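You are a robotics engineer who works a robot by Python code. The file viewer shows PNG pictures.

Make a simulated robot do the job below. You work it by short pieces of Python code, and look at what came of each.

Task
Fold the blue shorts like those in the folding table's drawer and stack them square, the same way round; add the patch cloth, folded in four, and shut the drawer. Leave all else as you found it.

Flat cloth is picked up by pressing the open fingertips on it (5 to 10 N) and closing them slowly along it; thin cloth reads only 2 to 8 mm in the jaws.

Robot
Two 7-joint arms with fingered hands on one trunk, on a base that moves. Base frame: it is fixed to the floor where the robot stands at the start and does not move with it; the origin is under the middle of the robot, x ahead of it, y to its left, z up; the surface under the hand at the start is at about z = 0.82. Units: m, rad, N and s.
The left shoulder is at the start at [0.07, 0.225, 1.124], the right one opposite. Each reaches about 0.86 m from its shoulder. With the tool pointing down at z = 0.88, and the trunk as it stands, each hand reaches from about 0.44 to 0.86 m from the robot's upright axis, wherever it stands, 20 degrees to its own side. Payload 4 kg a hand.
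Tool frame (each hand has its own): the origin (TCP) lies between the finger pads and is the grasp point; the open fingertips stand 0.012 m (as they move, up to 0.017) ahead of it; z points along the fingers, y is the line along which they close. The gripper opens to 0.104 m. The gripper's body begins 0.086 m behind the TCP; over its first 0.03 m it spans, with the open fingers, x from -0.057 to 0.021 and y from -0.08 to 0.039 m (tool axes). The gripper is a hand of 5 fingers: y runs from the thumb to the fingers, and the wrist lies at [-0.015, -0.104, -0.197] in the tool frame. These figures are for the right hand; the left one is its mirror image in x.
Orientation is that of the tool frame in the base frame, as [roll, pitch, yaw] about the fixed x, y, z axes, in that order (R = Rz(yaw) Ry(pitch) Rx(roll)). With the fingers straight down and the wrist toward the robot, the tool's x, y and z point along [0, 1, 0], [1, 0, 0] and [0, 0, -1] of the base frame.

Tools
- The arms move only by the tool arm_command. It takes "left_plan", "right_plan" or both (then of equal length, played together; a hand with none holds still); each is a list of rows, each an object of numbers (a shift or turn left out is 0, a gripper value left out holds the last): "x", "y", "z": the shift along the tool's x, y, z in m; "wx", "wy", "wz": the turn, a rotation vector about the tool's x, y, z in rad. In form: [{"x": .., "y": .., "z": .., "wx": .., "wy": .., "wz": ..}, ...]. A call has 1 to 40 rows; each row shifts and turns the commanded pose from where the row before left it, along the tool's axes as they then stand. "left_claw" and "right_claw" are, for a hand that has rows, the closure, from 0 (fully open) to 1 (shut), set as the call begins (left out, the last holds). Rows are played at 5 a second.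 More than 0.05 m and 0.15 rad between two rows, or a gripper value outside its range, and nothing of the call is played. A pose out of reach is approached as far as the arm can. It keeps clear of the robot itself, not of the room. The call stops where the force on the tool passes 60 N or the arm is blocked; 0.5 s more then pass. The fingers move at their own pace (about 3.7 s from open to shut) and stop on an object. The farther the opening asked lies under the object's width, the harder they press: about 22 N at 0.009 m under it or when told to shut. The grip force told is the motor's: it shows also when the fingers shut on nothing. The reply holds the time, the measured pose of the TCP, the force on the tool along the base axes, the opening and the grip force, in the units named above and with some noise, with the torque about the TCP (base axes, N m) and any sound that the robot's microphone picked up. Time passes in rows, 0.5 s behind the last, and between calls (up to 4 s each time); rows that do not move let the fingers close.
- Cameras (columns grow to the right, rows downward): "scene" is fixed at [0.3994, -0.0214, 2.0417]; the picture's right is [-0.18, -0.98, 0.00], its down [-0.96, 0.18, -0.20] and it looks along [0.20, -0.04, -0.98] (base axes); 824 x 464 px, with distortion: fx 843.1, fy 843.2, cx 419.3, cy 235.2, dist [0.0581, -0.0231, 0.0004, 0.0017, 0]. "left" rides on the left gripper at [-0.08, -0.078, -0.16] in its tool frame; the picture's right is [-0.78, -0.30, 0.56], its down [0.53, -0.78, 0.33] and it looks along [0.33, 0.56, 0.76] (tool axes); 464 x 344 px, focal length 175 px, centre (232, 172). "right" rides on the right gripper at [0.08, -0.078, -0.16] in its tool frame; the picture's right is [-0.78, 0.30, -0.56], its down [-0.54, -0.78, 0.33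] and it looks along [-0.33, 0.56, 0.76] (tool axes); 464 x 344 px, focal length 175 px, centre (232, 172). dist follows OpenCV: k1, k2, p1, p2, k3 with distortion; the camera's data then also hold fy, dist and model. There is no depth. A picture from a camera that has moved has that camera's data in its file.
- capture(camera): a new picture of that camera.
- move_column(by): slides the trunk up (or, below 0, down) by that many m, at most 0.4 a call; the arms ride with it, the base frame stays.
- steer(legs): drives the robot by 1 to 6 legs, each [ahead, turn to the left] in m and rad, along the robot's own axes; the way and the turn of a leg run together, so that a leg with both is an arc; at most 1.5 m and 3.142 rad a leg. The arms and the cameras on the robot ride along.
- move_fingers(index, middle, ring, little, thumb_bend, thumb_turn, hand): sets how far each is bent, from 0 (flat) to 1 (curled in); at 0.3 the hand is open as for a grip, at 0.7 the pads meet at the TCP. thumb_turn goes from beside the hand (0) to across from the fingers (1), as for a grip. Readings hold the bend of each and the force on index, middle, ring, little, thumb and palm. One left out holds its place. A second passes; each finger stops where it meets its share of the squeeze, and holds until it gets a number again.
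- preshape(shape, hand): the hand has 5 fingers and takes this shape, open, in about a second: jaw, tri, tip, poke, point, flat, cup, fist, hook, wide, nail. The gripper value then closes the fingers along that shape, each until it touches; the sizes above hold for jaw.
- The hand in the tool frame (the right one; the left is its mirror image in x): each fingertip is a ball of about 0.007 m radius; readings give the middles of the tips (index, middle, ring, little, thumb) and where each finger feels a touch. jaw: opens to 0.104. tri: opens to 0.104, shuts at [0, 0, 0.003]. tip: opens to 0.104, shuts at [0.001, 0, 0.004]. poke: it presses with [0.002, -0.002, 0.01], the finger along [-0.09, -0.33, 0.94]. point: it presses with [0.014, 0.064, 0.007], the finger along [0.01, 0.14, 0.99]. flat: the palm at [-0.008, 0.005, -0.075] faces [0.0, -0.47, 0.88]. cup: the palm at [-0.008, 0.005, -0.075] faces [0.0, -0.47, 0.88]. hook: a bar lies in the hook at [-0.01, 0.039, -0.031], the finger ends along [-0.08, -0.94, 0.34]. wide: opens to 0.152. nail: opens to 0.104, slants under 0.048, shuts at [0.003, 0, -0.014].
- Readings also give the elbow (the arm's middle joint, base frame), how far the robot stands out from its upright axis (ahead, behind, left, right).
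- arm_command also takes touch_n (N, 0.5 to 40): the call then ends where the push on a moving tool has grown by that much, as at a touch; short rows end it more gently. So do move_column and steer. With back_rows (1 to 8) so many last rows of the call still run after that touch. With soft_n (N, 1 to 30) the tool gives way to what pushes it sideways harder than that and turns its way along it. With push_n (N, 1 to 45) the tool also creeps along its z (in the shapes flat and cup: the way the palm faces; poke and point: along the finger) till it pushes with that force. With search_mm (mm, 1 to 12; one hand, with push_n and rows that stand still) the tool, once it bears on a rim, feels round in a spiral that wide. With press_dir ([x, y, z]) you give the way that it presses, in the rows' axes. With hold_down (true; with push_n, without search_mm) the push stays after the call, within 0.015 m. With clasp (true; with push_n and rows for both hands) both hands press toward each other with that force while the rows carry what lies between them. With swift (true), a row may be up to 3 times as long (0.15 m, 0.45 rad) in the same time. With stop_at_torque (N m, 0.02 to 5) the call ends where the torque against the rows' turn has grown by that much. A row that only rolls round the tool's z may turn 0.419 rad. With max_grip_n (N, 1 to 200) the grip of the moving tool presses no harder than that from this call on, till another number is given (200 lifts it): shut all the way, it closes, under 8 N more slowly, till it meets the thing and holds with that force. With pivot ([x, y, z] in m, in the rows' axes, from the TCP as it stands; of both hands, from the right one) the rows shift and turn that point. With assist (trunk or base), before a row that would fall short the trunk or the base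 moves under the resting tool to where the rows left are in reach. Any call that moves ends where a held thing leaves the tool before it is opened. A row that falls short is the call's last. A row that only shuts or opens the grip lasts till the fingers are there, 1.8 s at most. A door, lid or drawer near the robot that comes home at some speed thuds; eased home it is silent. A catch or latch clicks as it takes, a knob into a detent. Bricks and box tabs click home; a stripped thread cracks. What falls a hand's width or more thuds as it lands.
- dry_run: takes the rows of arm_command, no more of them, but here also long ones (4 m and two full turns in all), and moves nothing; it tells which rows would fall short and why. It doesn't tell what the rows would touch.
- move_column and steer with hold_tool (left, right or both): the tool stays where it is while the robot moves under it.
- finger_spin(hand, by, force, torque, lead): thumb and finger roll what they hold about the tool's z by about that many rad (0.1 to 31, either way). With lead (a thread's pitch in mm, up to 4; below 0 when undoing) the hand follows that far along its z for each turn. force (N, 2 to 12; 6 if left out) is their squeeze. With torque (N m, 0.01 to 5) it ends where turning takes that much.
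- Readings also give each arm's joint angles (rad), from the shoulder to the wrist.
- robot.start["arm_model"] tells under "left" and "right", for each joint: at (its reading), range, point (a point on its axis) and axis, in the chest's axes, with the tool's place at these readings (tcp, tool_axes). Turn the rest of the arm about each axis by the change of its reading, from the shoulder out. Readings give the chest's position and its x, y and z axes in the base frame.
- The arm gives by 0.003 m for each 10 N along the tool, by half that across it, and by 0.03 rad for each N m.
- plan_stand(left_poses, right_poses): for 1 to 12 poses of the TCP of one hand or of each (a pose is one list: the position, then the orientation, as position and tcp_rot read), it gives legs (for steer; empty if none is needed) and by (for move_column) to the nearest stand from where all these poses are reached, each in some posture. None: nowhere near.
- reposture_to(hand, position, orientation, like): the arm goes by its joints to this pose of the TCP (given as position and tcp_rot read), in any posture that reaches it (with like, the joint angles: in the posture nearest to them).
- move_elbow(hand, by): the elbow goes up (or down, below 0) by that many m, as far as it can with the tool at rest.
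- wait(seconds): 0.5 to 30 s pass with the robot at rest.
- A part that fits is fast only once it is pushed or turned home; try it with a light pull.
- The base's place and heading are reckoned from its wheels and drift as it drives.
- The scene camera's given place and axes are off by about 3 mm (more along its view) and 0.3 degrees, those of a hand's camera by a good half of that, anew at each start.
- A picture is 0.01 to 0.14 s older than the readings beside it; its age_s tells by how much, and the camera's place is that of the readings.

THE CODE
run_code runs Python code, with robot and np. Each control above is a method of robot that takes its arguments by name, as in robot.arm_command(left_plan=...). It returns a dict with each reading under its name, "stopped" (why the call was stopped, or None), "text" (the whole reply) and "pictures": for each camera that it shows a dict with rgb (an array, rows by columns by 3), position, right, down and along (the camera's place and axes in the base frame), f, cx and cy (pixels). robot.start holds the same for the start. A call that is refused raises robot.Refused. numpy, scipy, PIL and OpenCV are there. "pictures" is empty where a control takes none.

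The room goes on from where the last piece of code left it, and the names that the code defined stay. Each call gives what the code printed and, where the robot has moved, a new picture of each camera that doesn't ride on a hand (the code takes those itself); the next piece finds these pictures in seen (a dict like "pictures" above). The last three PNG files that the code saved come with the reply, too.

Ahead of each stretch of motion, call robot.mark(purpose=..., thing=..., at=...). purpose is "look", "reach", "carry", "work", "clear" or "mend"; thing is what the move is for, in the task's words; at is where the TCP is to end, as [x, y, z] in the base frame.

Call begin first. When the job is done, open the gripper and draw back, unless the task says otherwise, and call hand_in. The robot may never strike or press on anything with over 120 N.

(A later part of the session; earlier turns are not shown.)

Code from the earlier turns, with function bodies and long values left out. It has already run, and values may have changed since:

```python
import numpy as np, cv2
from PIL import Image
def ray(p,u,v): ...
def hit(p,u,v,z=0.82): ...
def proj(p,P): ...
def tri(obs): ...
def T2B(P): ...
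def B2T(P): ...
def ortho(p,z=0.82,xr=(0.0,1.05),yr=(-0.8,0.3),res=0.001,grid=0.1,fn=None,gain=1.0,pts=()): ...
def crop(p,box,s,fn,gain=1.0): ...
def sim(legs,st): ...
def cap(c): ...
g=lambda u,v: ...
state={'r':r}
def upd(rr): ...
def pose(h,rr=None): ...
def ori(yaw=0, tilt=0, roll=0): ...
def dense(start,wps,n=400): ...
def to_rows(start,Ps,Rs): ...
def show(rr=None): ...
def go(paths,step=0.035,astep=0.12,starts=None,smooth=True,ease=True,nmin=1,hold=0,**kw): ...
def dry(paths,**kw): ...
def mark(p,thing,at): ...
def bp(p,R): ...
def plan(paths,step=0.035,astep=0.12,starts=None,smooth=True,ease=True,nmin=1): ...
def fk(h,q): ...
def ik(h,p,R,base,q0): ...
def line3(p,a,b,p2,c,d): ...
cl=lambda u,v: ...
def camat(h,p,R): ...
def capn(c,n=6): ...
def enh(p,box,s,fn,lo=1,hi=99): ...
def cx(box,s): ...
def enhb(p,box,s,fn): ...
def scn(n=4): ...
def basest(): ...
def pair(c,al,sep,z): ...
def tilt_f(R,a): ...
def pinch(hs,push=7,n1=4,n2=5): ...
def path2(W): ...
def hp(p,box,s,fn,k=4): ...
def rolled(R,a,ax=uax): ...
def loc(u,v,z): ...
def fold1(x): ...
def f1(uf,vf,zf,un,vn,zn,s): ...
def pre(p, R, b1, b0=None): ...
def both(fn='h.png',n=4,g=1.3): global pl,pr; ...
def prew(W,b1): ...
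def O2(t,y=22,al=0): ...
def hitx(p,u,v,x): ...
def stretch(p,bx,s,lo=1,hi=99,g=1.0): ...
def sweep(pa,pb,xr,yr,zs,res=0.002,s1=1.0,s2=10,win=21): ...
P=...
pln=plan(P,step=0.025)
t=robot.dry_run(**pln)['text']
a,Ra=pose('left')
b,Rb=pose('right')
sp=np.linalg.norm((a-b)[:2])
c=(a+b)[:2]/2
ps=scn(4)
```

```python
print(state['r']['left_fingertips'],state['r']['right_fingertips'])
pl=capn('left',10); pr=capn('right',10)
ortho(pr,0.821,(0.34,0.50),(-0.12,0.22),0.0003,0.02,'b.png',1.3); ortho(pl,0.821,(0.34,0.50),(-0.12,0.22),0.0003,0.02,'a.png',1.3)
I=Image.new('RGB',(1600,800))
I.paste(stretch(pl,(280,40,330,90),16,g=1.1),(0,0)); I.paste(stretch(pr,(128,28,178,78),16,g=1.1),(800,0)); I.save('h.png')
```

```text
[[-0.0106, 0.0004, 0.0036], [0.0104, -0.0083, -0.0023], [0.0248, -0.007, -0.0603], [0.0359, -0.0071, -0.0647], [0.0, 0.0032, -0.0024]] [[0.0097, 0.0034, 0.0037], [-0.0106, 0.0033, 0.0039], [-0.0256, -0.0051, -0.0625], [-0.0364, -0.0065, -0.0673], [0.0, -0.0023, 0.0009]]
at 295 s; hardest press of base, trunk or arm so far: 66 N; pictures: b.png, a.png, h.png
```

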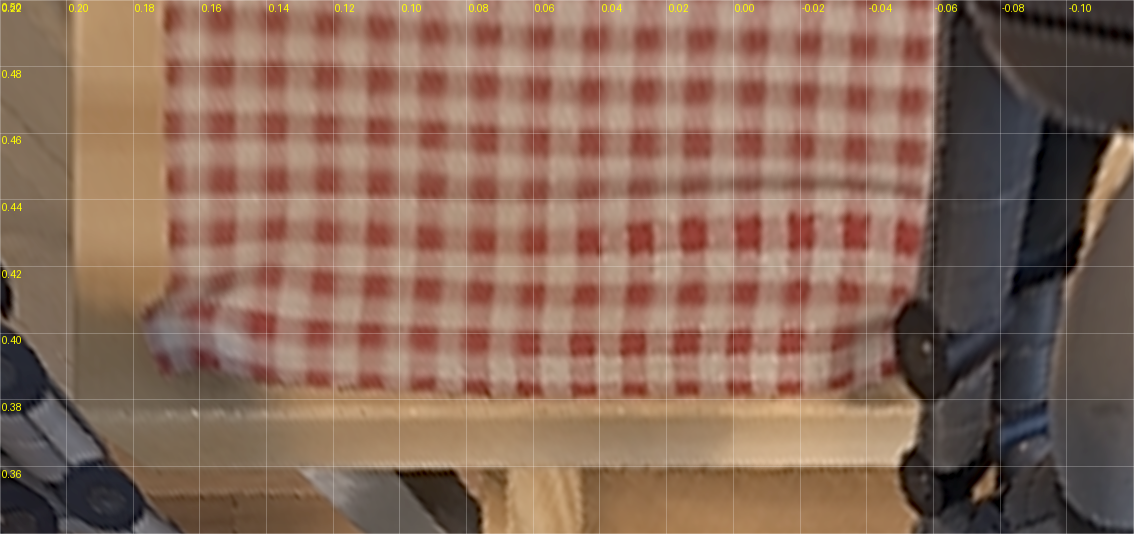

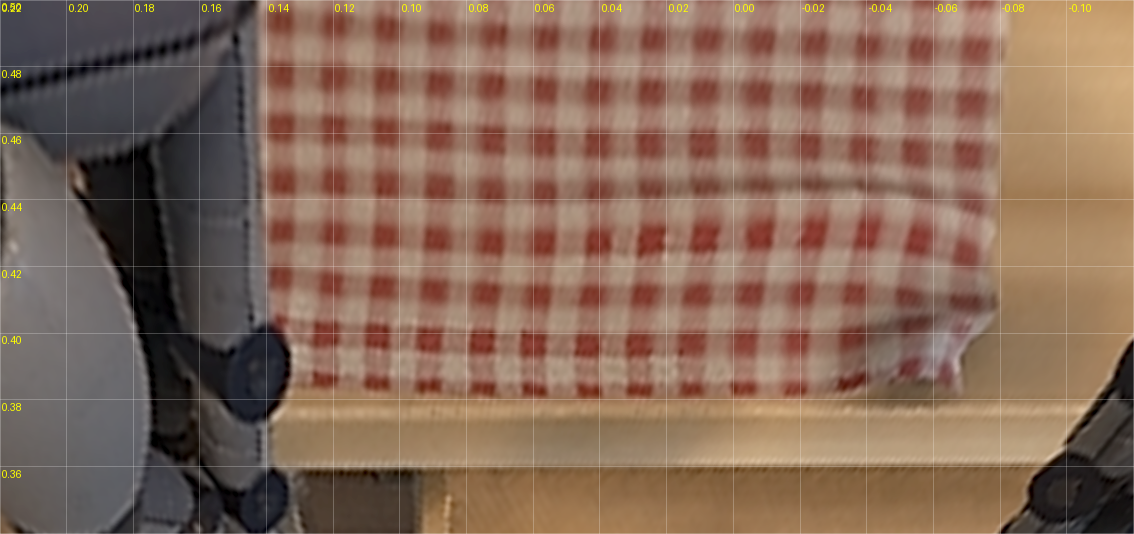

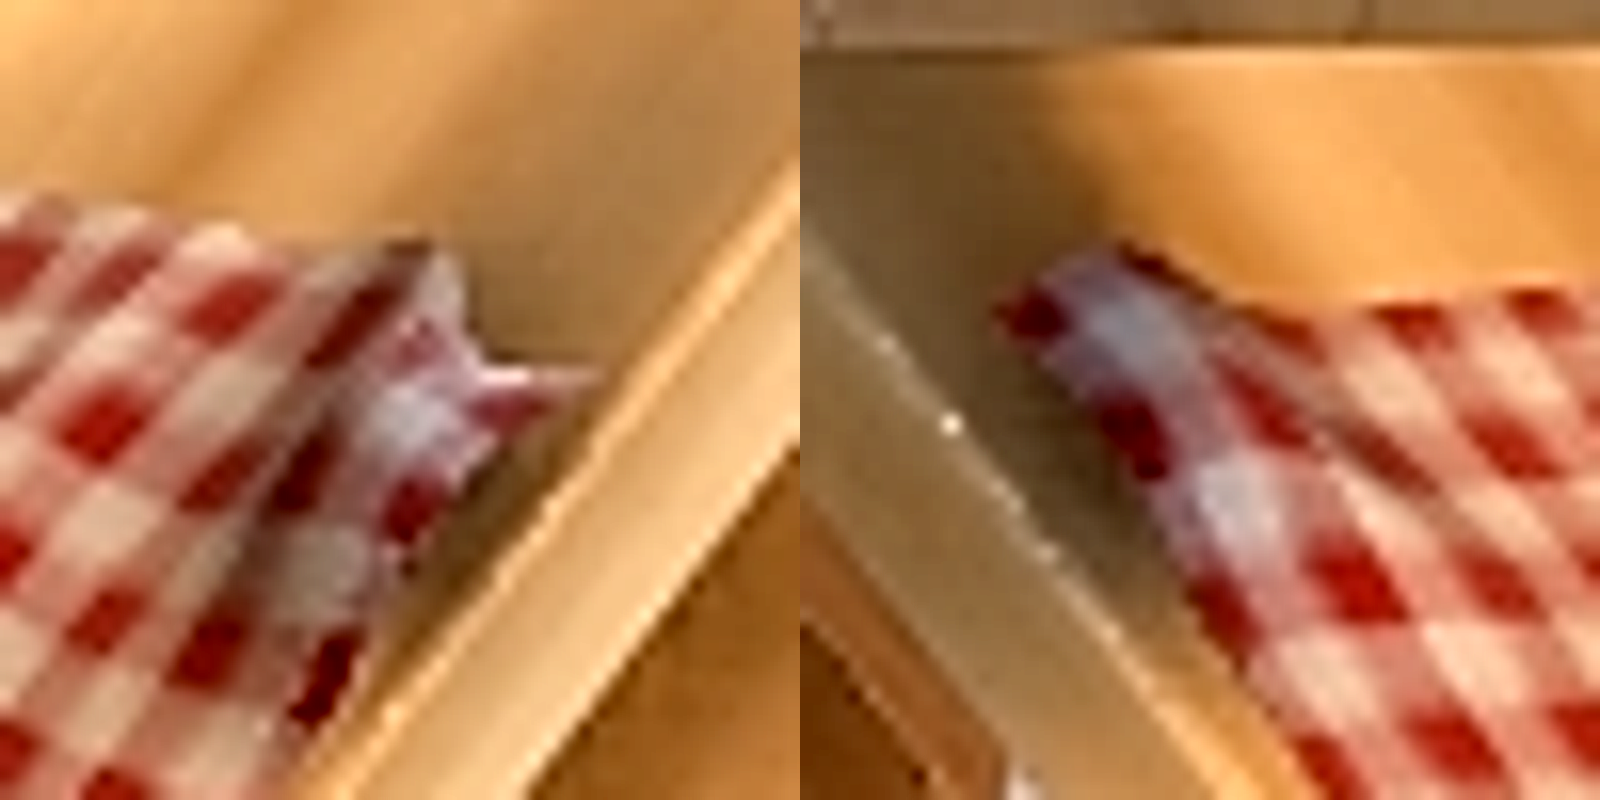

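```python
mark('mend','patch cloth',(0.41,0.048,0.835))
for h in ('left','right'):
    upd(robot.preshape(shape='tip',hand=h))
print(state['r']['left_fingertips'],state['r']['right_fingertips'],state['r']['left_gripper_width'])
P={'left':[((0.385,0.151,0.872),ori(-20,0)),((0.409,0.153,0.852),ori(-20,0))],
   'right':[((0.383,-0.058,0.872),ori(20,0)),((0.407,-0.056,0.852),ori(20,0))]}
go(P,step=0.0095,left_claw=0.69,right_claw=0.69)
print(state['r']['left_fingertips'],state['r']['right_fingertips'])
both('h.png',3)
```

```text
[[0.0005, 0.0579, 0.003], [0.0088, -0.0026, -0.0471], [0.0253, -0.0067, -0.0554], [0.0357, -0.0083, -0.0605], [0.0018, -0.0606, 0.0008]] [[0.0021, 0.0571, 0.0034], [-0.0095, -0.005, -0.0438], [-0.0249, -0.0077, -0.0573], [-0.0357, -0.0082, -0.0629], [0.0009, -0.0583, 0.0021]] 0.1008
t 300.3 stopped: None
left [0.4084 0.1536 0.8515] y [ 0.94 -0.34 -0.01] z [-0.01  0.   -1.  ] F [ 0.5  2.4 -0.6] w 0.0312 grip 0.1 ff [0.0, 0.1, 0.0, 0.0, 0.0, 0.0] q [ 1.03  1.02 -1.44  1.69  1.   -0.67  0.41] elb [0.06 0.36 1.14]
right [ 0.4069 -0.0556  0.8521] y [ 0.94  0.34 -0.  ] z [-0.  0. -1.] F [-0.8  0.6  0. ] w 0.0316 grip 0.1 ff [0.0, 0.0, 0.0, 0.1, 0.0, 0.0] q [ 1.    0.23 -1.44  1.57  0.44 -1.25  1.14] elb [ 0.24 -0.41  1.06]
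base [-0.126 -0.163] 5.2 chest z 1.2377
left joints allow a turn about the tool's z of : [2.793, -2.793]
right joints allow a turn about the tool's z of : [1.396, -2.269]
hardest press of base, trunk or arm so far : 66 N
stops so far : 1
[[0.0012, 0.0222, 0.0043], [0.0088, -0.0026, -0.0471], [0.0245, -0.0071, -0.0548], [0.036, -0.0081, -0.062], [-0.0001, -0.0239, 0.0029]] [[-0.0002, 0.0229, 0.0042], [-0.0088, -0.0038, -0.0469], [-0.0249, -0.0072, -0.0549], [-0.0364, -0.0082, -0.0615], [0.0004, -0.0237, 0.0025]]
at 300 s; hardest press of base, trunk or arm so far: 66 N; pictures: scene, h.png
```

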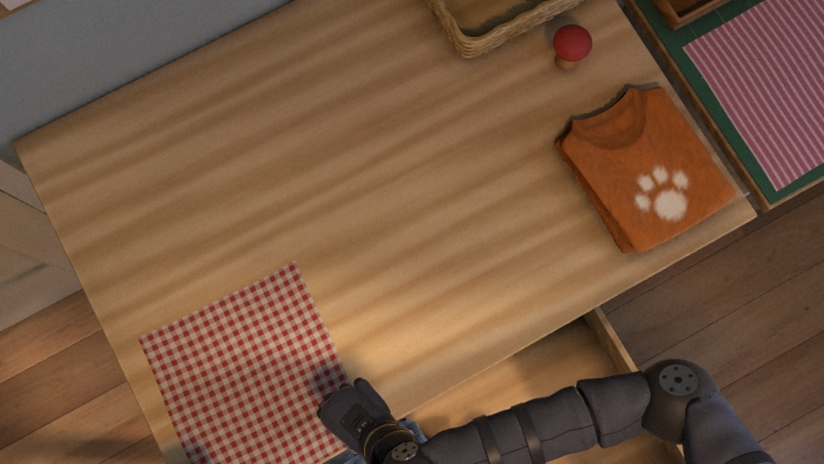

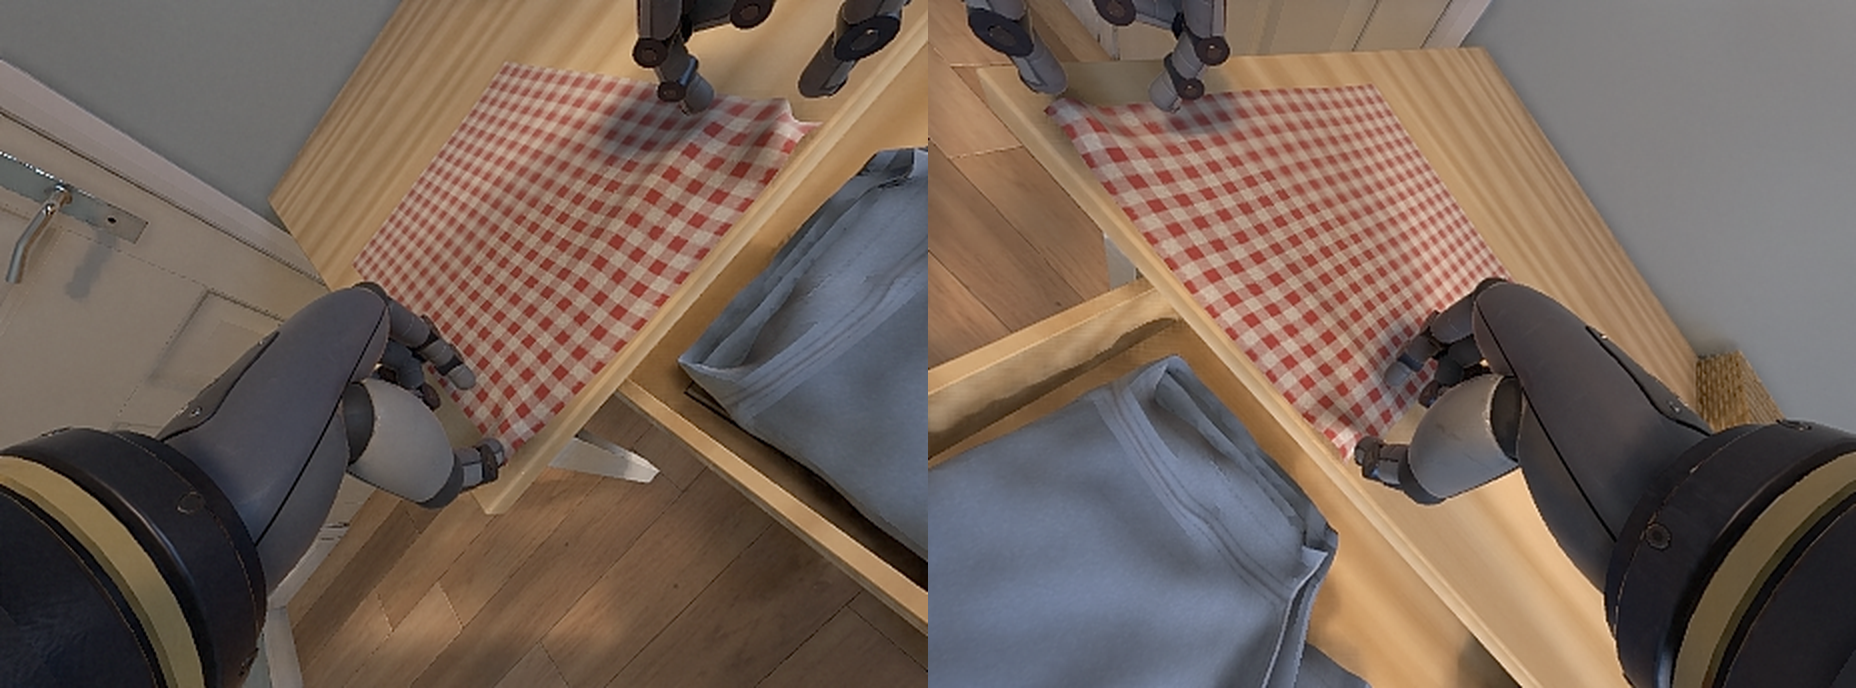

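```python
mark('reach','patch cloth',(0.41,0.048,0.833))
go({'left':[((0.4115,0.151,0.835),ori(-20,1))],'right':[((0.409,-0.053,0.835),ori(20,1))]},step=0.01)
z=[dict(x=0)]
upd(robot.arm_command(left_plan=z*3,right_plan=z*3,push_n=6)); print([(pose(h)[0].round(4),state['r'][h+'_ft_force']) for h in ('left','right')])
upd(robot.arm_command(left_plan=z*6,right_plan=z*6,left_claw=1.0,right_claw=1.0,push_n=6,max_grip_n=12)); show()
print(state['r']['left_fingertips'],state['r']['right_fingertips'])
pl=capn('left',6); pr=capn('right',6)
I=Image.new('RGB',(1800,1500))
for k,(p,bx) in enumerate(((pl,(330,10,420,85)),(pr,(60,10,150,85)),(pl,(200,165,290,240)),(pr,(175,165,265,240)))):
    I.paste(stretch(p,bx,10,g=1.2),(900*(k%2),750*(k//2)))
I.save('h.png')
```

```text
t 301.4 stopped: None
left [0.4119 0.151  0.835 ] y [ 0.94 -0.34  0.02] z [ 0.02 -0.01 -1.  ] F [ 0.6  1.1 -0.3] w 0.0312 grip 0.1 ff [0.0, 0.1, 0.0, 0.0, 0.0, 0.0] q [ 0.99  1.   -1.44  1.66  0.95 -0.62  0.43] elb [0.06 0.35 1.13]
right [ 0.4097 -0.0524  0.8345] y [0.94 0.34 0.02] z [ 0.02  0.   -1.  ] F [0.6 0.8 1.8] w 0.0316 grip 0.1 ff [0.1, 0.0, 0.1, 0.0, 0.0, 0.0] q [ 0.97  0.22 -1.45  1.53  0.38 -1.22  1.16] elb [ 0.24 -0.4   1.06]
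base [-0.126 -0.163] 5.2 chest z 1.2377
left joints allow a turn about the tool's z of : [0.175, -2.967]
right joints allow a turn about the tool's z of : [1.396, -2.269]
hardest press of base, trunk or arm so far : 66 N
stops so far : 1
[(array([0.4128, 0.1507, 0.8326]), [-0.8, 0.3, 5.4]), (array([ 0.4087, -0.0534,  0.833 ]), [0.7, 1.5, 3.4])]
t 305.5 stopped: None
left [0.4118 0.1501 0.8332] y [ 0.94 -0.34  0.02] z [ 0.02 -0.01 -1.  ] F [-0.1 -0.4  5.2] w 0.0 grip 12.3 ff [0.0, 0.1, 0.0, 0.1, 5.0, 0.1] q [ 0.99  1.   -1.43  1.65  0.95 -0.62  0.43] elb [0.07 0.35 1.13]
right [ 0.4087 -0.0526  0.8321] y [0.94 0.34 0.02] z [ 0.02  0.   -1.  ] F [-0.6 -0.6  7. ] w 0.0 grip 12.0 ff [0.0, 0.0, 0.1, 0.0, 0.0, 0.1] q [ 0.96  0.21 -1.45  1.52  0.37 -1.21  1.16] elb [ 0.24 -0.4   1.05]
base [-0.126 -0.163] 5.2 chest z 1.2378
left_mean force : [-0.26, -0.5, 5.6]
left_touch : [None, None, None, None, [-0.0026, -0.0151, 0.0135]]
right_mean force : [-0.43, -0.45, 5.35]
left joints allow a turn about the tool's z of : [0.175, -2.967]
right joints allow a turn about the tool's z of : [1.396, -2.094]
hardest press of base, trunk or arm so far : 66 N
stops so far : 1
[[-0.002, 0.0039, 0.0038], [0.0094, -0.0019, -0.0594], [0.0252, -0.0054, -0.065], [0.0373, -0.006, -0.0699], [0.0009, -0.0103, 0.0034]] [[0.004, 0.0031, 0.004], [-0.0097, -0.0018, -0.0587], [-0.0251, -0.0041, -0.0657], [-0.0369, -0.0046, -0.0704], [-0.0024, -0.0053, 0.0021]]
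at 306 s; hardest press of base, trunk or arm so far: 66 N; pictures: scene, h.png
```

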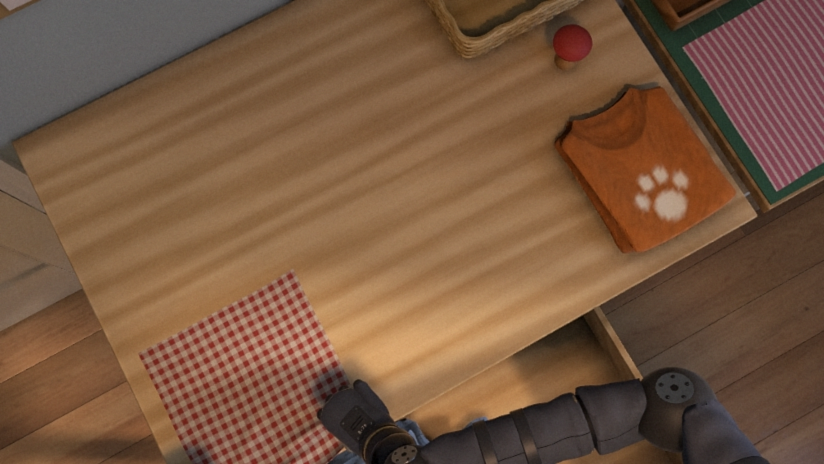

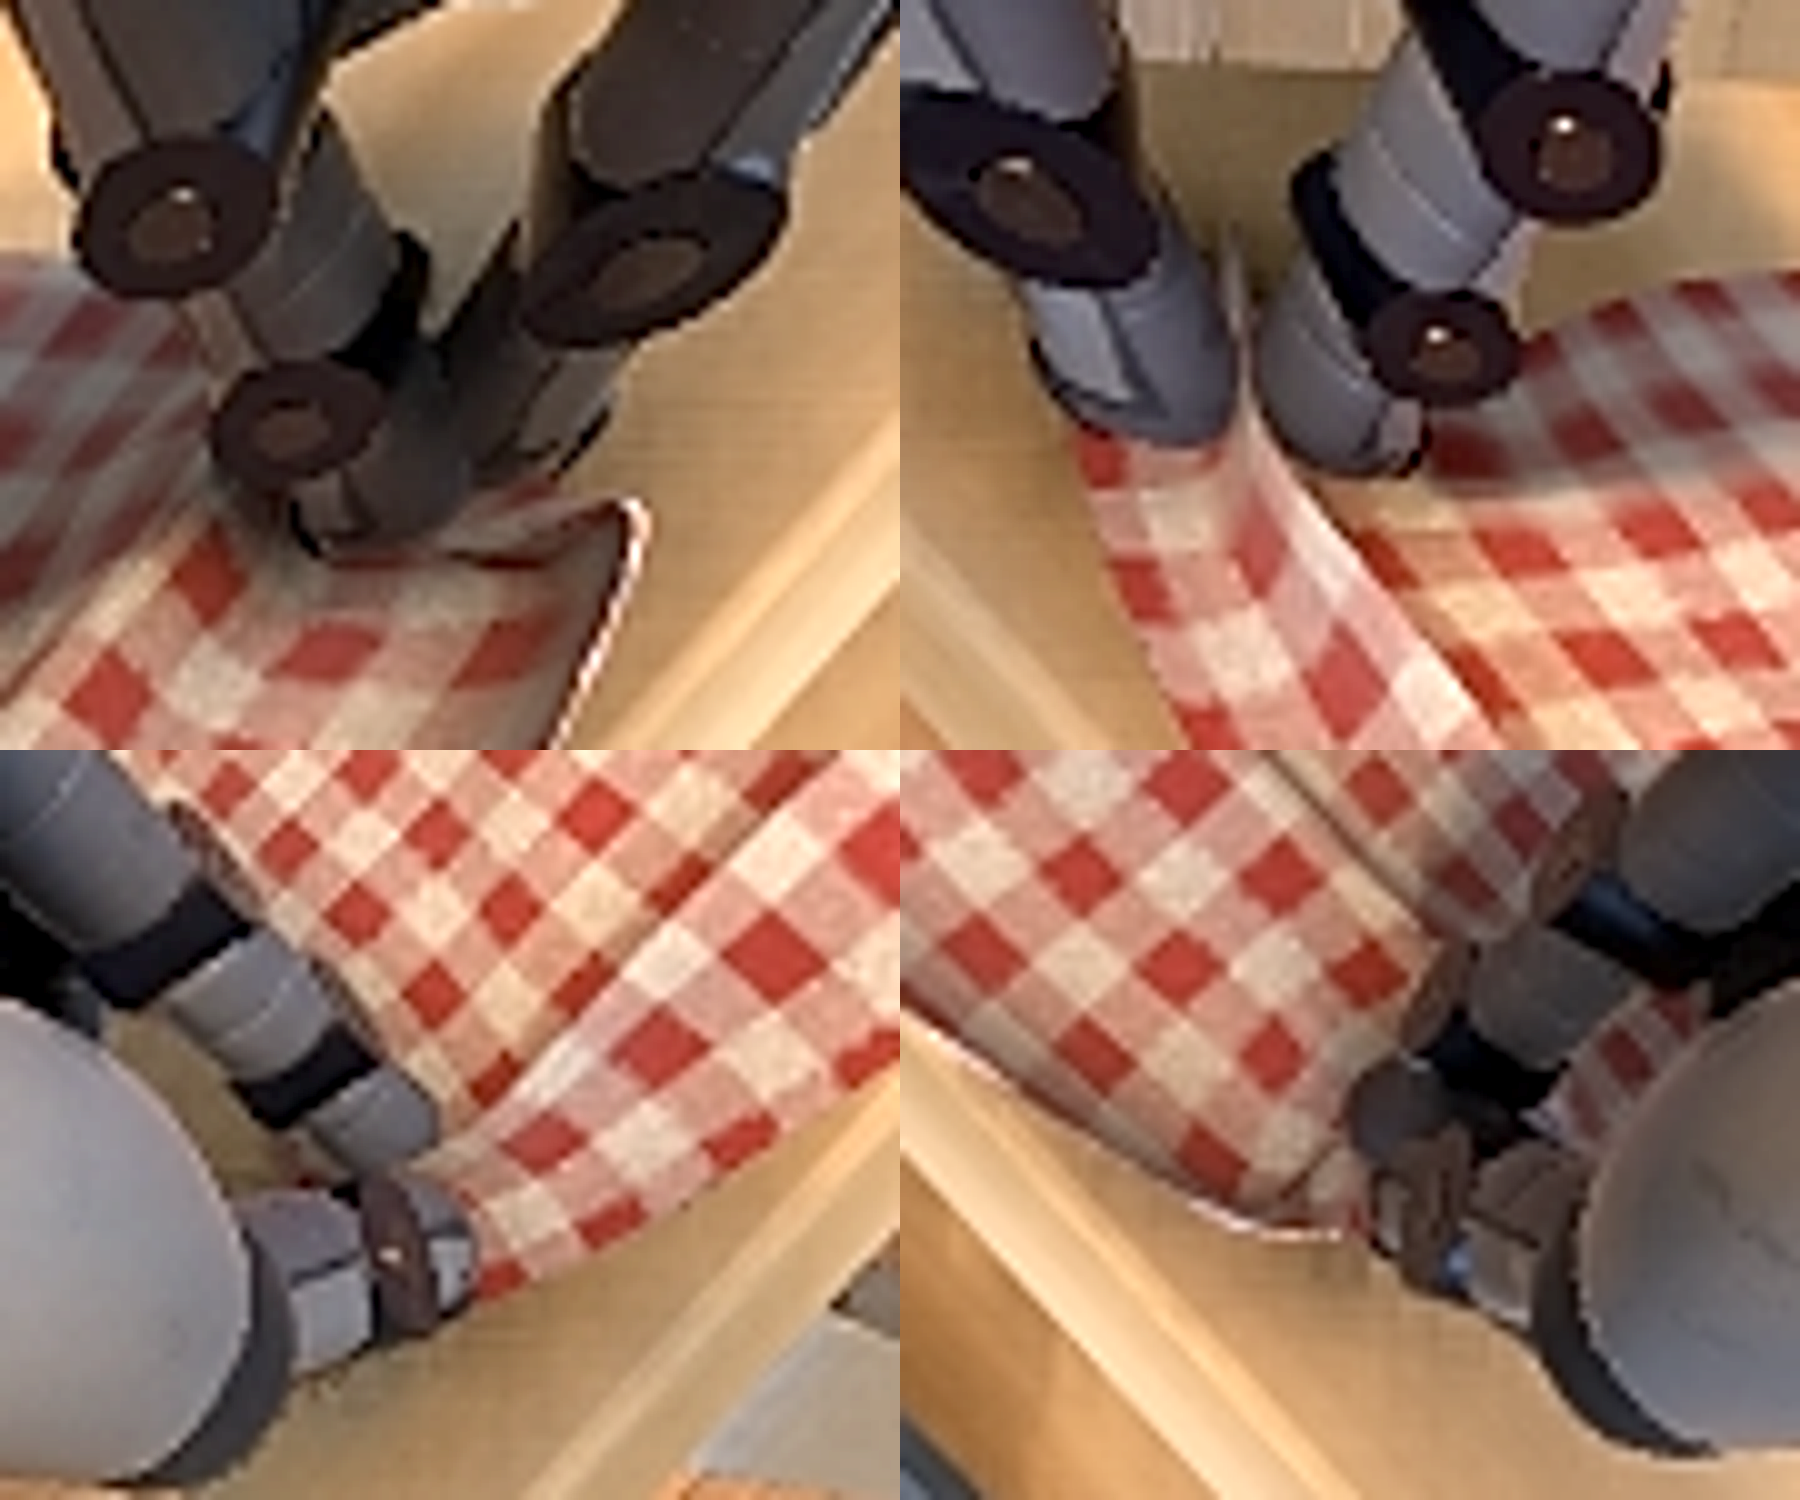

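```python
a,Ra=pose('left'); b,Rb=pose('right'); sp=np.linalg.norm((a-b)[:2]); c=(a+b)[:2]/2; print(sp,c)
mark('work','patch cloth',(0.405,0.048,0.856))
go(path2([((c[0]-0.004,c[1]),-0.8,0.857,sp-0.002,*O2(1,20))]),step=0.012)
print(state['r']['left_fingertips'],state['r']['right_fingertips'])
def four(fn='h.png'):
    global pl,pr
    pl=capn('left',6); pr=capn('right',6)
    I=Image.new('RGB',(1800,1500))
    for k,(p,bx) in enumerate(((pl,(330,10,420,85)),(pr,(60,10,150,85)),(pl,(200,165,290,240)),(pr,(175,165,265,240)))):
        I.paste(stretch(p,bx,10,g=1.2),(900*(k%2),750*(k//2)))
    I.resize((1200,1000),Image.LANCZOS).save(fn)
four('a.png'); both('h.png',2)
```

```text
0.20275228728672828 [0.41021306 0.04876175]
t 306.9 stopped: None
left [0.4081 0.1497 0.8528] y [ 0.94 -0.34  0.02] z [ 0.02 -0.01 -1.  ] F [ 0.7  0.2 -4.2] w 0.0 grip 12.0 ff [0.0, 0.1, 0.1, 0.0, 0.1, 0.0] q [ 1.01  1.03 -1.42  1.71  0.96 -0.66  0.44] elb [0.06 0.36 1.14]
right [ 0.4057 -0.0519  0.8533] y [0.94 0.34 0.02] z [ 0.01  0.01 -1.  ] F [ 0.7  0.5 -3.3] w 0.0 grip 7.1 ff [0.0, 0.1, 0.1, 0.0, 0.0, 0.0] q [ 0.98  0.22 -1.43  1.58  0.4  -1.26  1.15] elb [ 0.24 -0.41  1.06]
base [-0.126 -0.163] 5.2 chest z 1.2377
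left joints allow a turn about the tool's z of : [2.967, -2.793]
right joints allow a turn about the tool's z of : [1.396, -2.269]
hardest press of base, trunk or arm so far : 66 N
stops so far : 1
[[-0.002, 0.0039, 0.0038], [0.0094, -0.0019, -0.0594], [0.0258, -0.0046, -0.0652], [0.0373, -0.006, -0.0699], [0.0009, -0.0103, 0.0034]] [[0.005, 0.0026, 0.0042], [-0.0097, -0.0018, -0.0587], [-0.0251, -0.0041, -0.0657], [-0.0369, -0.0046, -0.0704], [-0.0036, -0.0035, 0.0026]]
at 308 s; hardest press of base, trunk or arm so far: 66 N; pictures: scene, a.png, h.png
```

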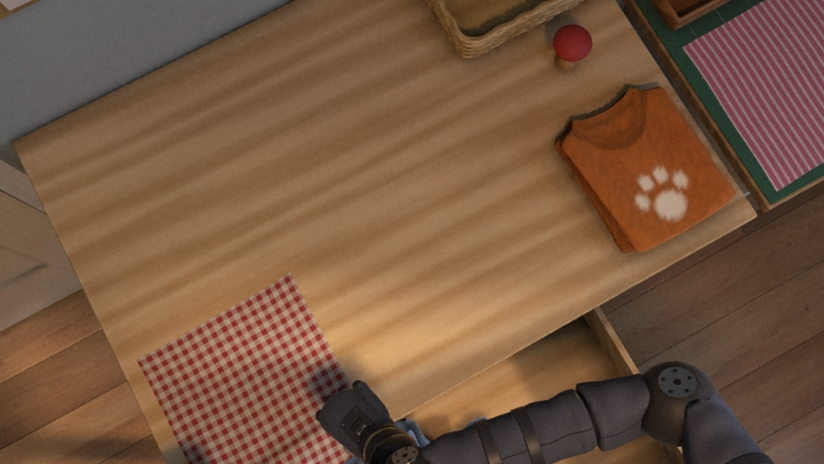

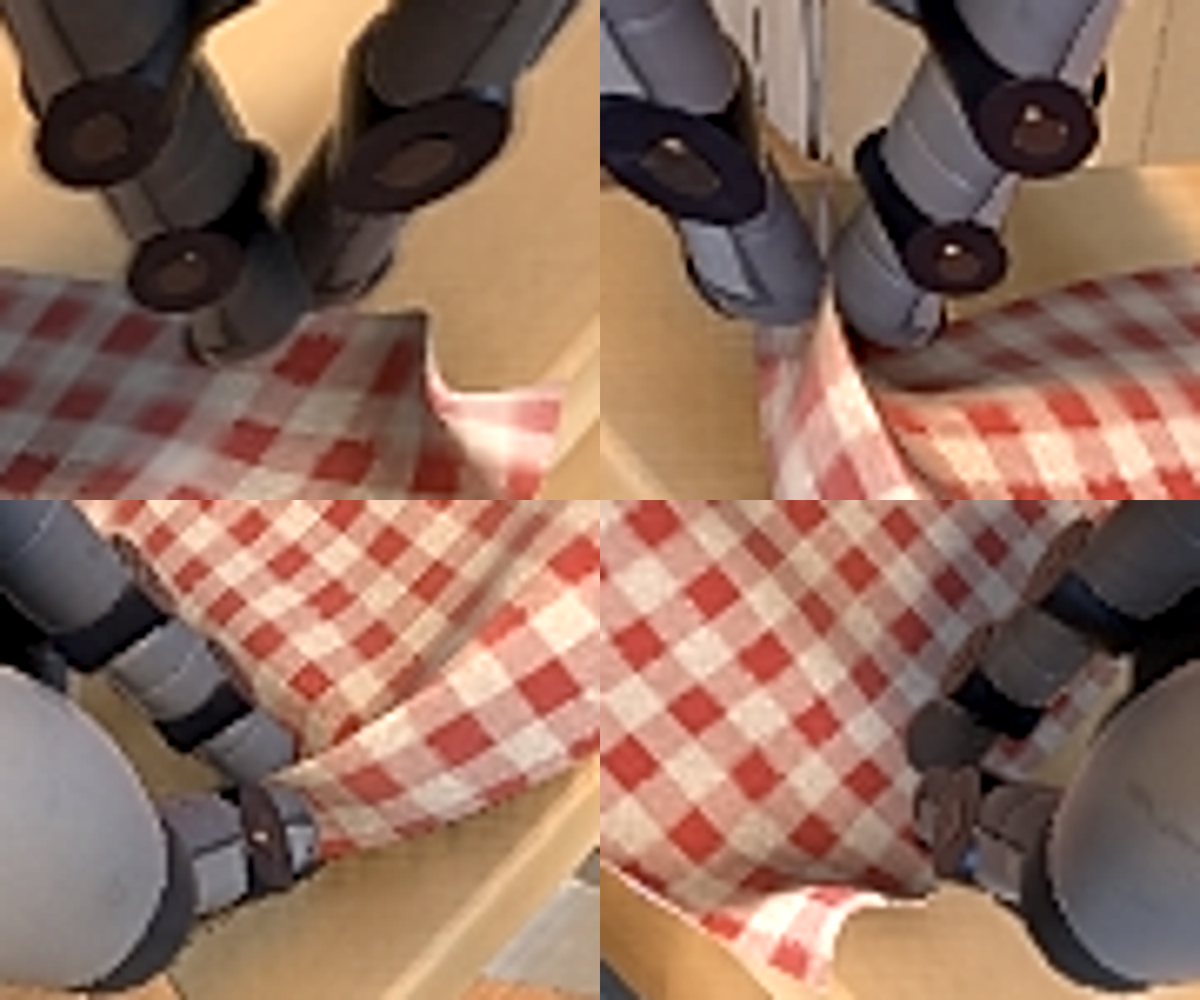

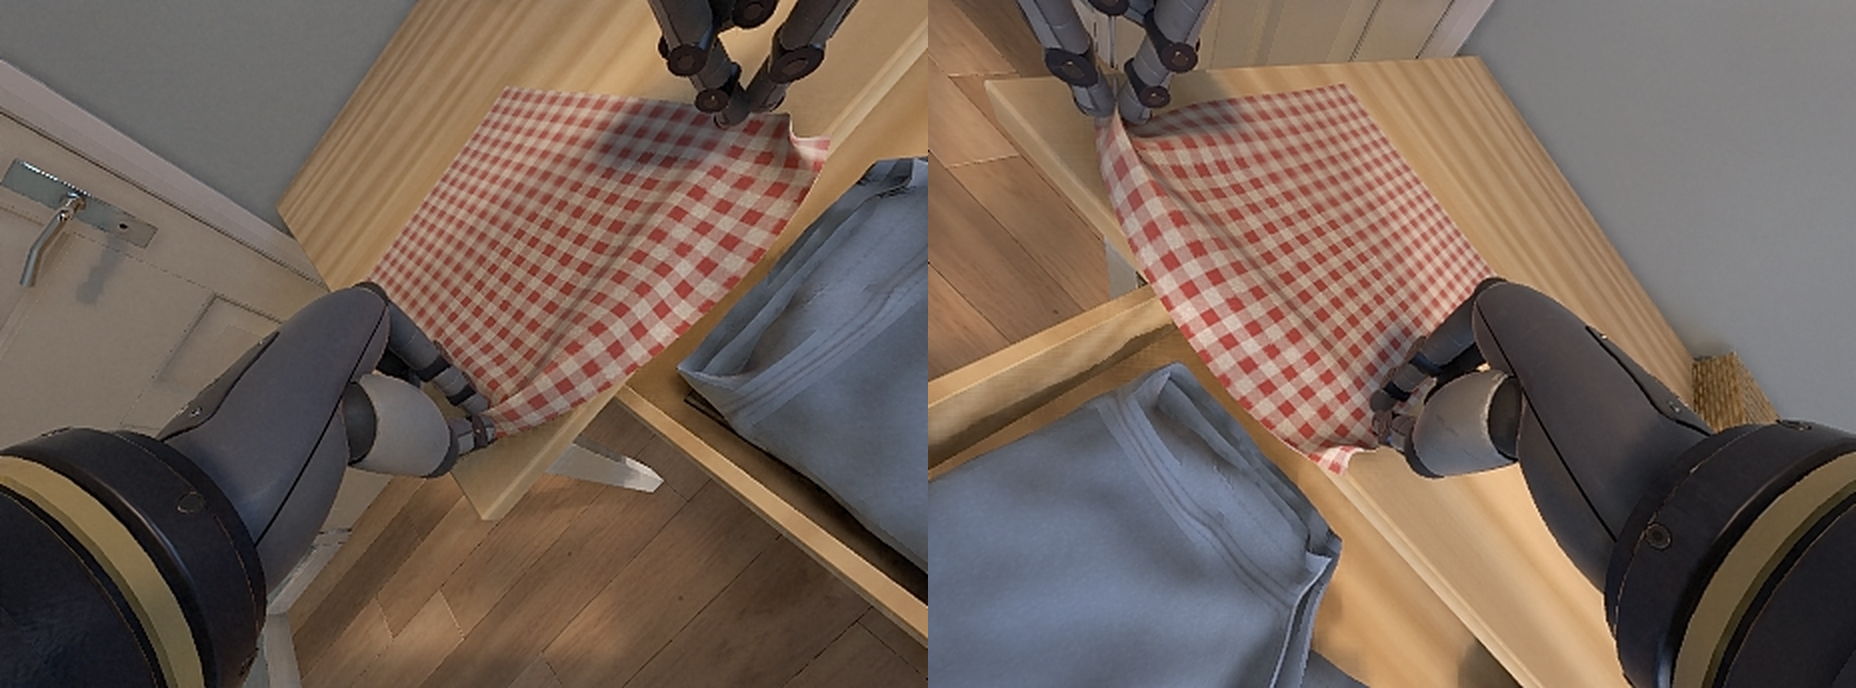

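```python
pl=capn('left',10); pr=capn('right',10)
I=Image.new('RGB',(1800,900))
I.paste(stretch(pl,(370,45,430,105),15,g=1.2),(0,0)); I.paste(stretch(pr,(180,190,240,250),15,g=1.2),(900,0)); I.save('h.png')
A=cx((330,10),1200/1800*10); B=cx((175,165),1200/1800*10)
for n,a_,b_ in [('corner',(563,390),(830-600,985-500)),('valley',(440,395),(845-600,915-500)),('ridge',(427,315),(935-600,890-500))]:
    X,res=tri([(pl,*A(*a_)),(pr,*B(*b_))]); print(n,B2T(X).round(4),res)
ortho(pl,0.821,(0.33,0.66),(-0.12,0.22),0.0004,0.02,'a.png',1.3)
```

```text
corner [ 0.378  -0.0696  0.8178] [0.001 0.001]
valley [ 0.3888 -0.0629  0.8209] [0.0004 0.0004]
ridge [ 0.3982 -0.0701  0.8286] [0.0022 0.0022]
at 308 s; hardest press of base, trunk or arm so far: 66 N; pictures: h.png, a.png
```

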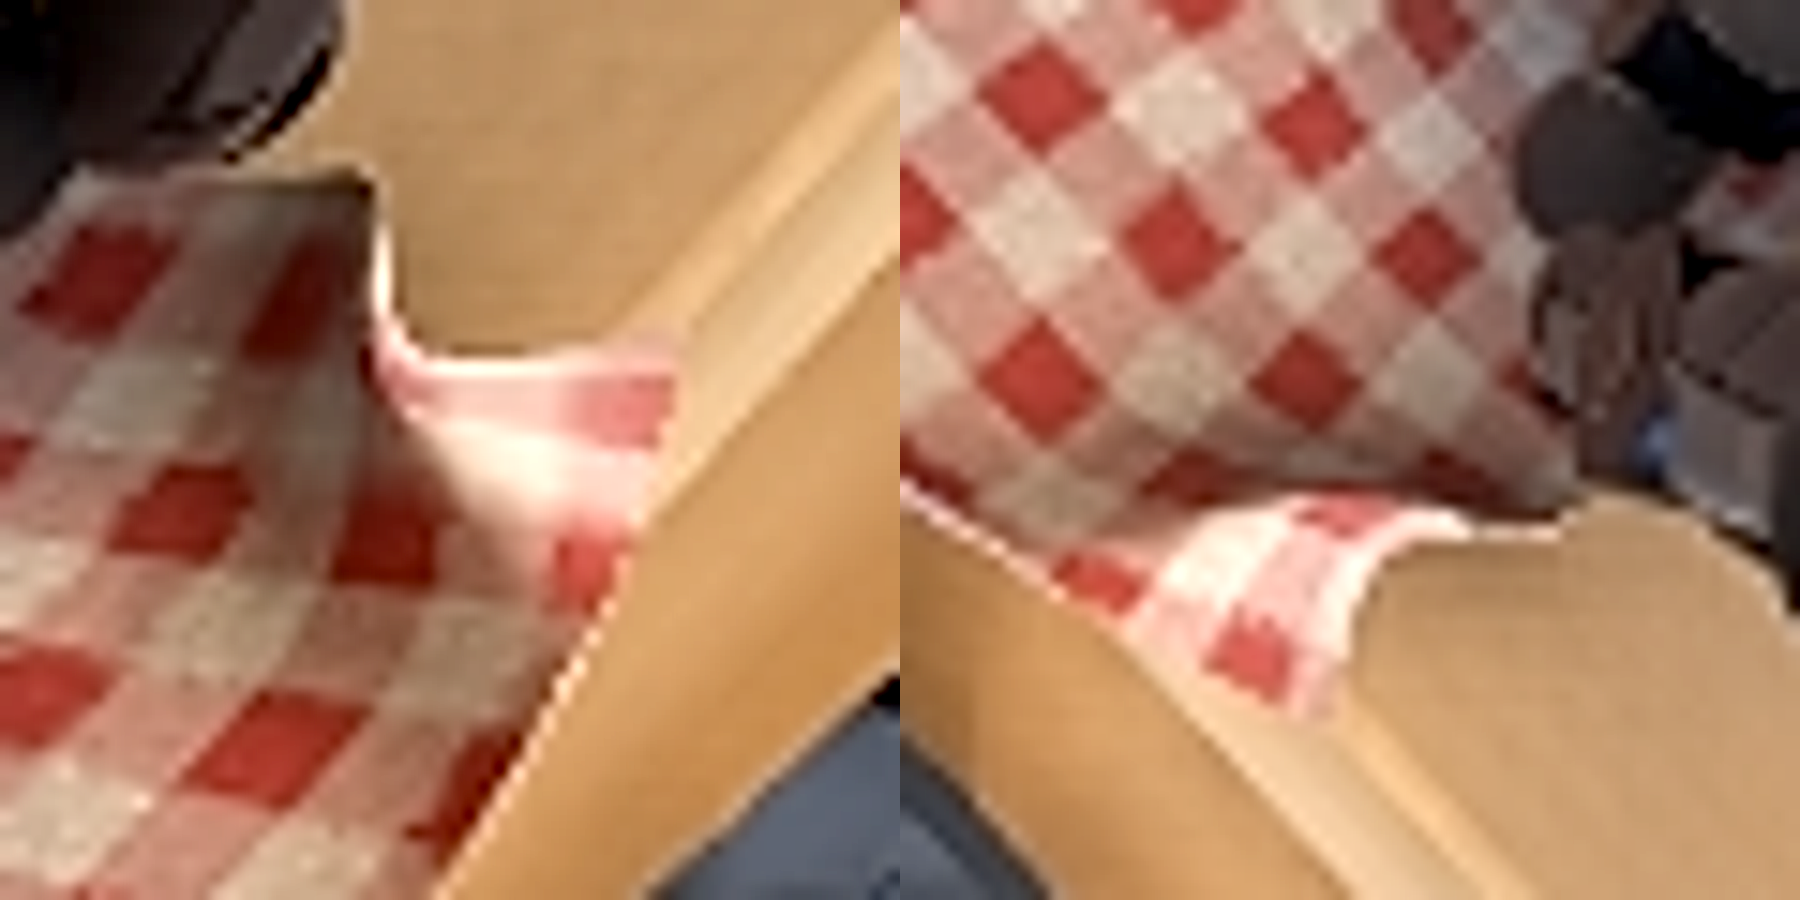

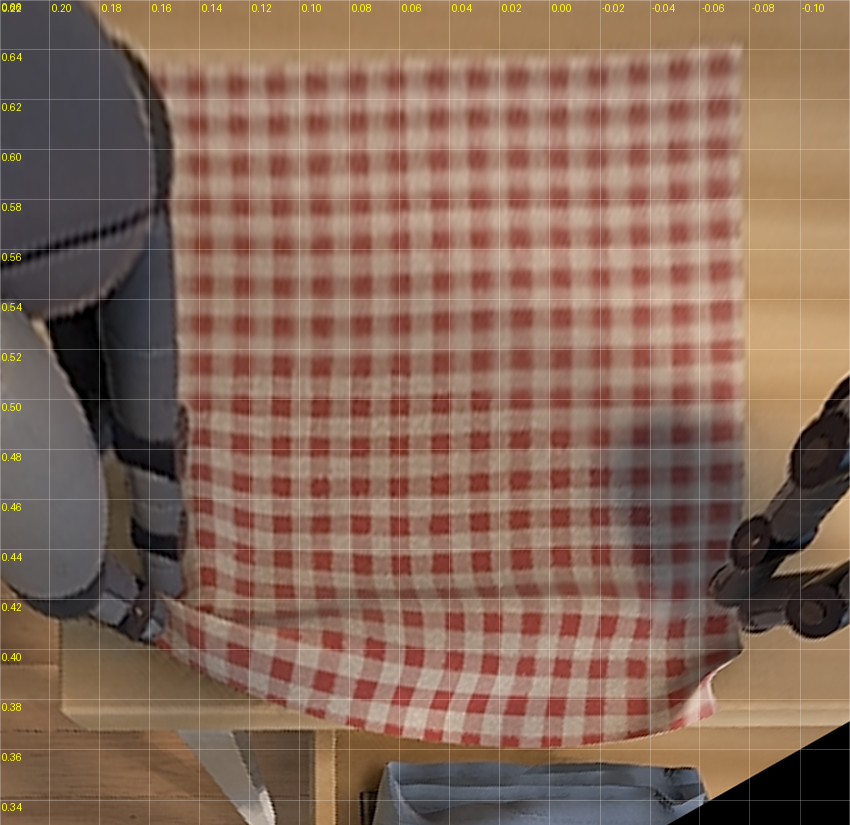

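```python
mark('mend','patch cloth',(0.387,-0.056,0.811))
P={'right':[((0.386,-0.056,0.85),ori(16,18)),((0.377,-0.058,0.828),ori(11,42)),((0.387,-0.057,0.8115),ori(10,48))]}
pln=plan(P,step=0.012,astep=0.10); t=robot.dry_run(**pln)['text']; print(len(pln['right_plan']),t.split('right fingertips')[0])
if t.startswith('every'): go(P,step=0.012,astep=0.10,right_claw=0.56)
def tips(h):
    p,R=pose(h); return (p+np.array(state['r'][h+'_fingertips'])@R.T).round(4)
print(tips('right')[[0,4]])
both('h.png',3)
```

```text
10 every row is in reach

t 310.2 stopped: None
left [0.4082 0.1499 0.8526] y [ 0.94 -0.34  0.02] z [ 0.02 -0.01 -1.  ] F [ 1.3  0.6 -2.7] w 0.0 grip 11.9 ff [0.0, 0.1, 0.0, 0.1, 0.1, 0.0] q [ 1.01  1.03 -1.42  1.71  0.96 -0.66  0.44] elb [0.06 0.36 1.14]
right [ 0.3867 -0.0566  0.8116] y [0.66 0.12 0.74] z [ 0.73  0.13 -0.67] F [-1.9 -0.3 -0.2] w 0.0456 grip 0.1 ff [0.1, 0.0, 0.0, 0.0, 0.1, 0.0] q [ 0.67  0.18 -1.72  1.46 -0.86 -1.4   1.88] elb [ 0.17 -0.4   0.98]
base [-0.126 -0.163] 5.2 chest z 1.2379
right joints allow a turn about the tool's z of : [1.047, -2.094]
hardest press of base, trunk or arm so far : 66 N
stops so far : 1
[[ 0.4093 -0.0529  0.8316]
 [ 0.3677 -0.0605  0.7872]]
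at 310 s; hardest press of base, trunk or arm so far: 66 N; pictures: scene, h.png
```

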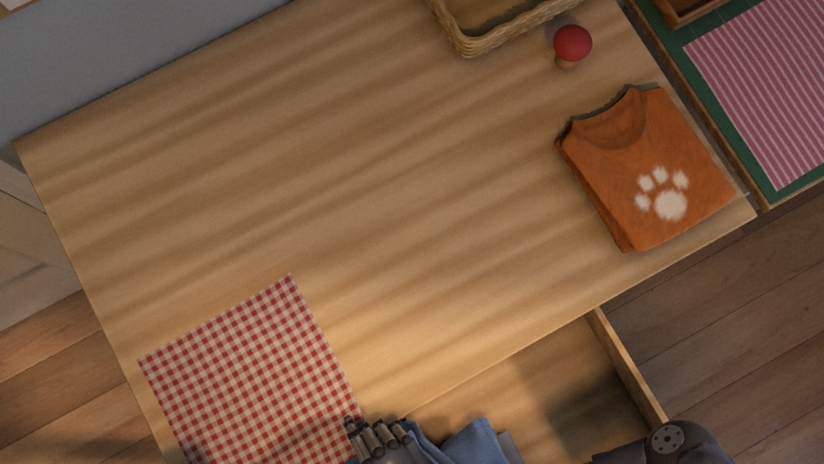

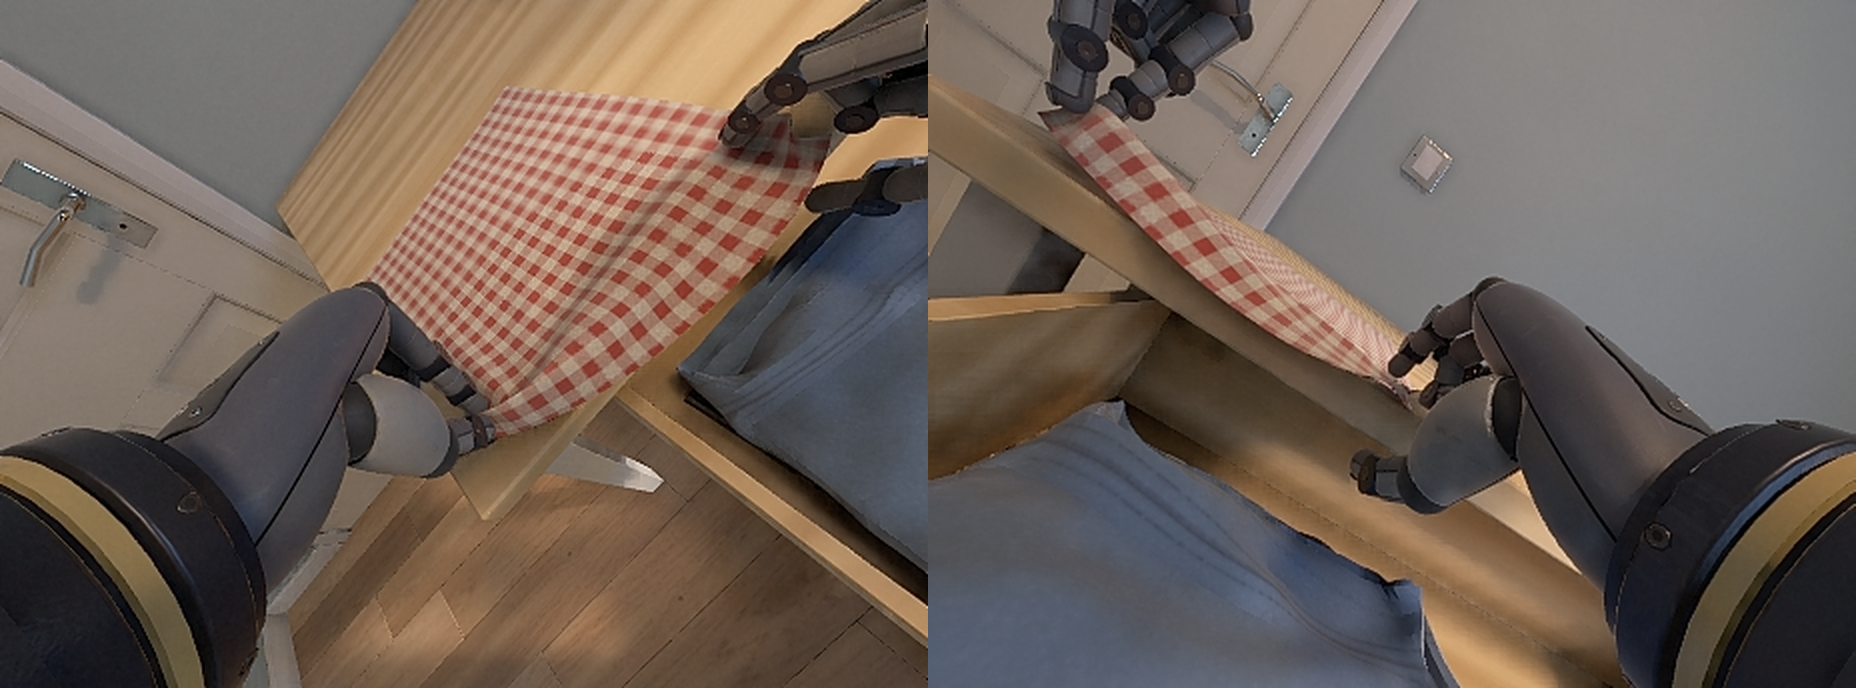

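```python
p,R=pose('right')
dn=R.T@np.array([0,0,-1.]); bk=R.T@np.array([-1.,-0.03,0])
rows=[dict(x=0.)]*2+[dict(x=float(bk[0]*0.0052),y=float(bk[1]*0.0052),z=float(bk[2]*0.0052))]*5
upd(robot.arm_command(right_plan=rows,push_n=4.5,press_dir=[float(v) for v in dn])); show()
print(tips('right')[[0,4]])
both('h.png',3)
I=Image.new('RGB',(1800,900))
I.paste(stretch(pl,(364,35,464,135),9,g=1.2),(0,0)); I.paste(stretch(pr,(170,155,270,255),9,g=1.2),(900,0)); I.save('a.png')
```

```text
t 312.1 stopped: None
left [0.408  0.1498 0.8527] y [ 0.94 -0.34  0.02] z [ 0.02 -0.01 -1.  ] F [ 1.3  0.7 -2.7] w 0.0 grip 12.2 ff [0.1, 0.1, 0.0, 0.0, 0.0, 0.0] q [ 1.01  1.03 -1.42  1.71  0.96 -0.66  0.44] elb [0.06 0.36 1.14]
right [ 0.361  -0.0572  0.8051] y [0.66 0.12 0.75] z [ 0.73  0.13 -0.67] F [-0.5 -0.9  3.8] w 0.0488 grip 0.2 ff [0.3, 0.1, 0.1, 0.0, 0.1, 0.1] q [ 0.63  0.18 -1.74  1.48 -0.9  -1.44  1.88] elb [ 0.16 -0.4   0.97]
base [-0.126 -0.163] 5.2 chest z 1.2379
right joints allow a turn about the tool's z of : [1.047, -2.269]
hardest press of base, trunk or arm so far : 66 N
stops so far : 1
[[ 0.3858 -0.0533  0.826 ]
 [ 0.3422 -0.061   0.7806]]
at 312 s; hardest press of base, trunk or arm so far: 66 N; pictures: scene, h.png, a.png
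```

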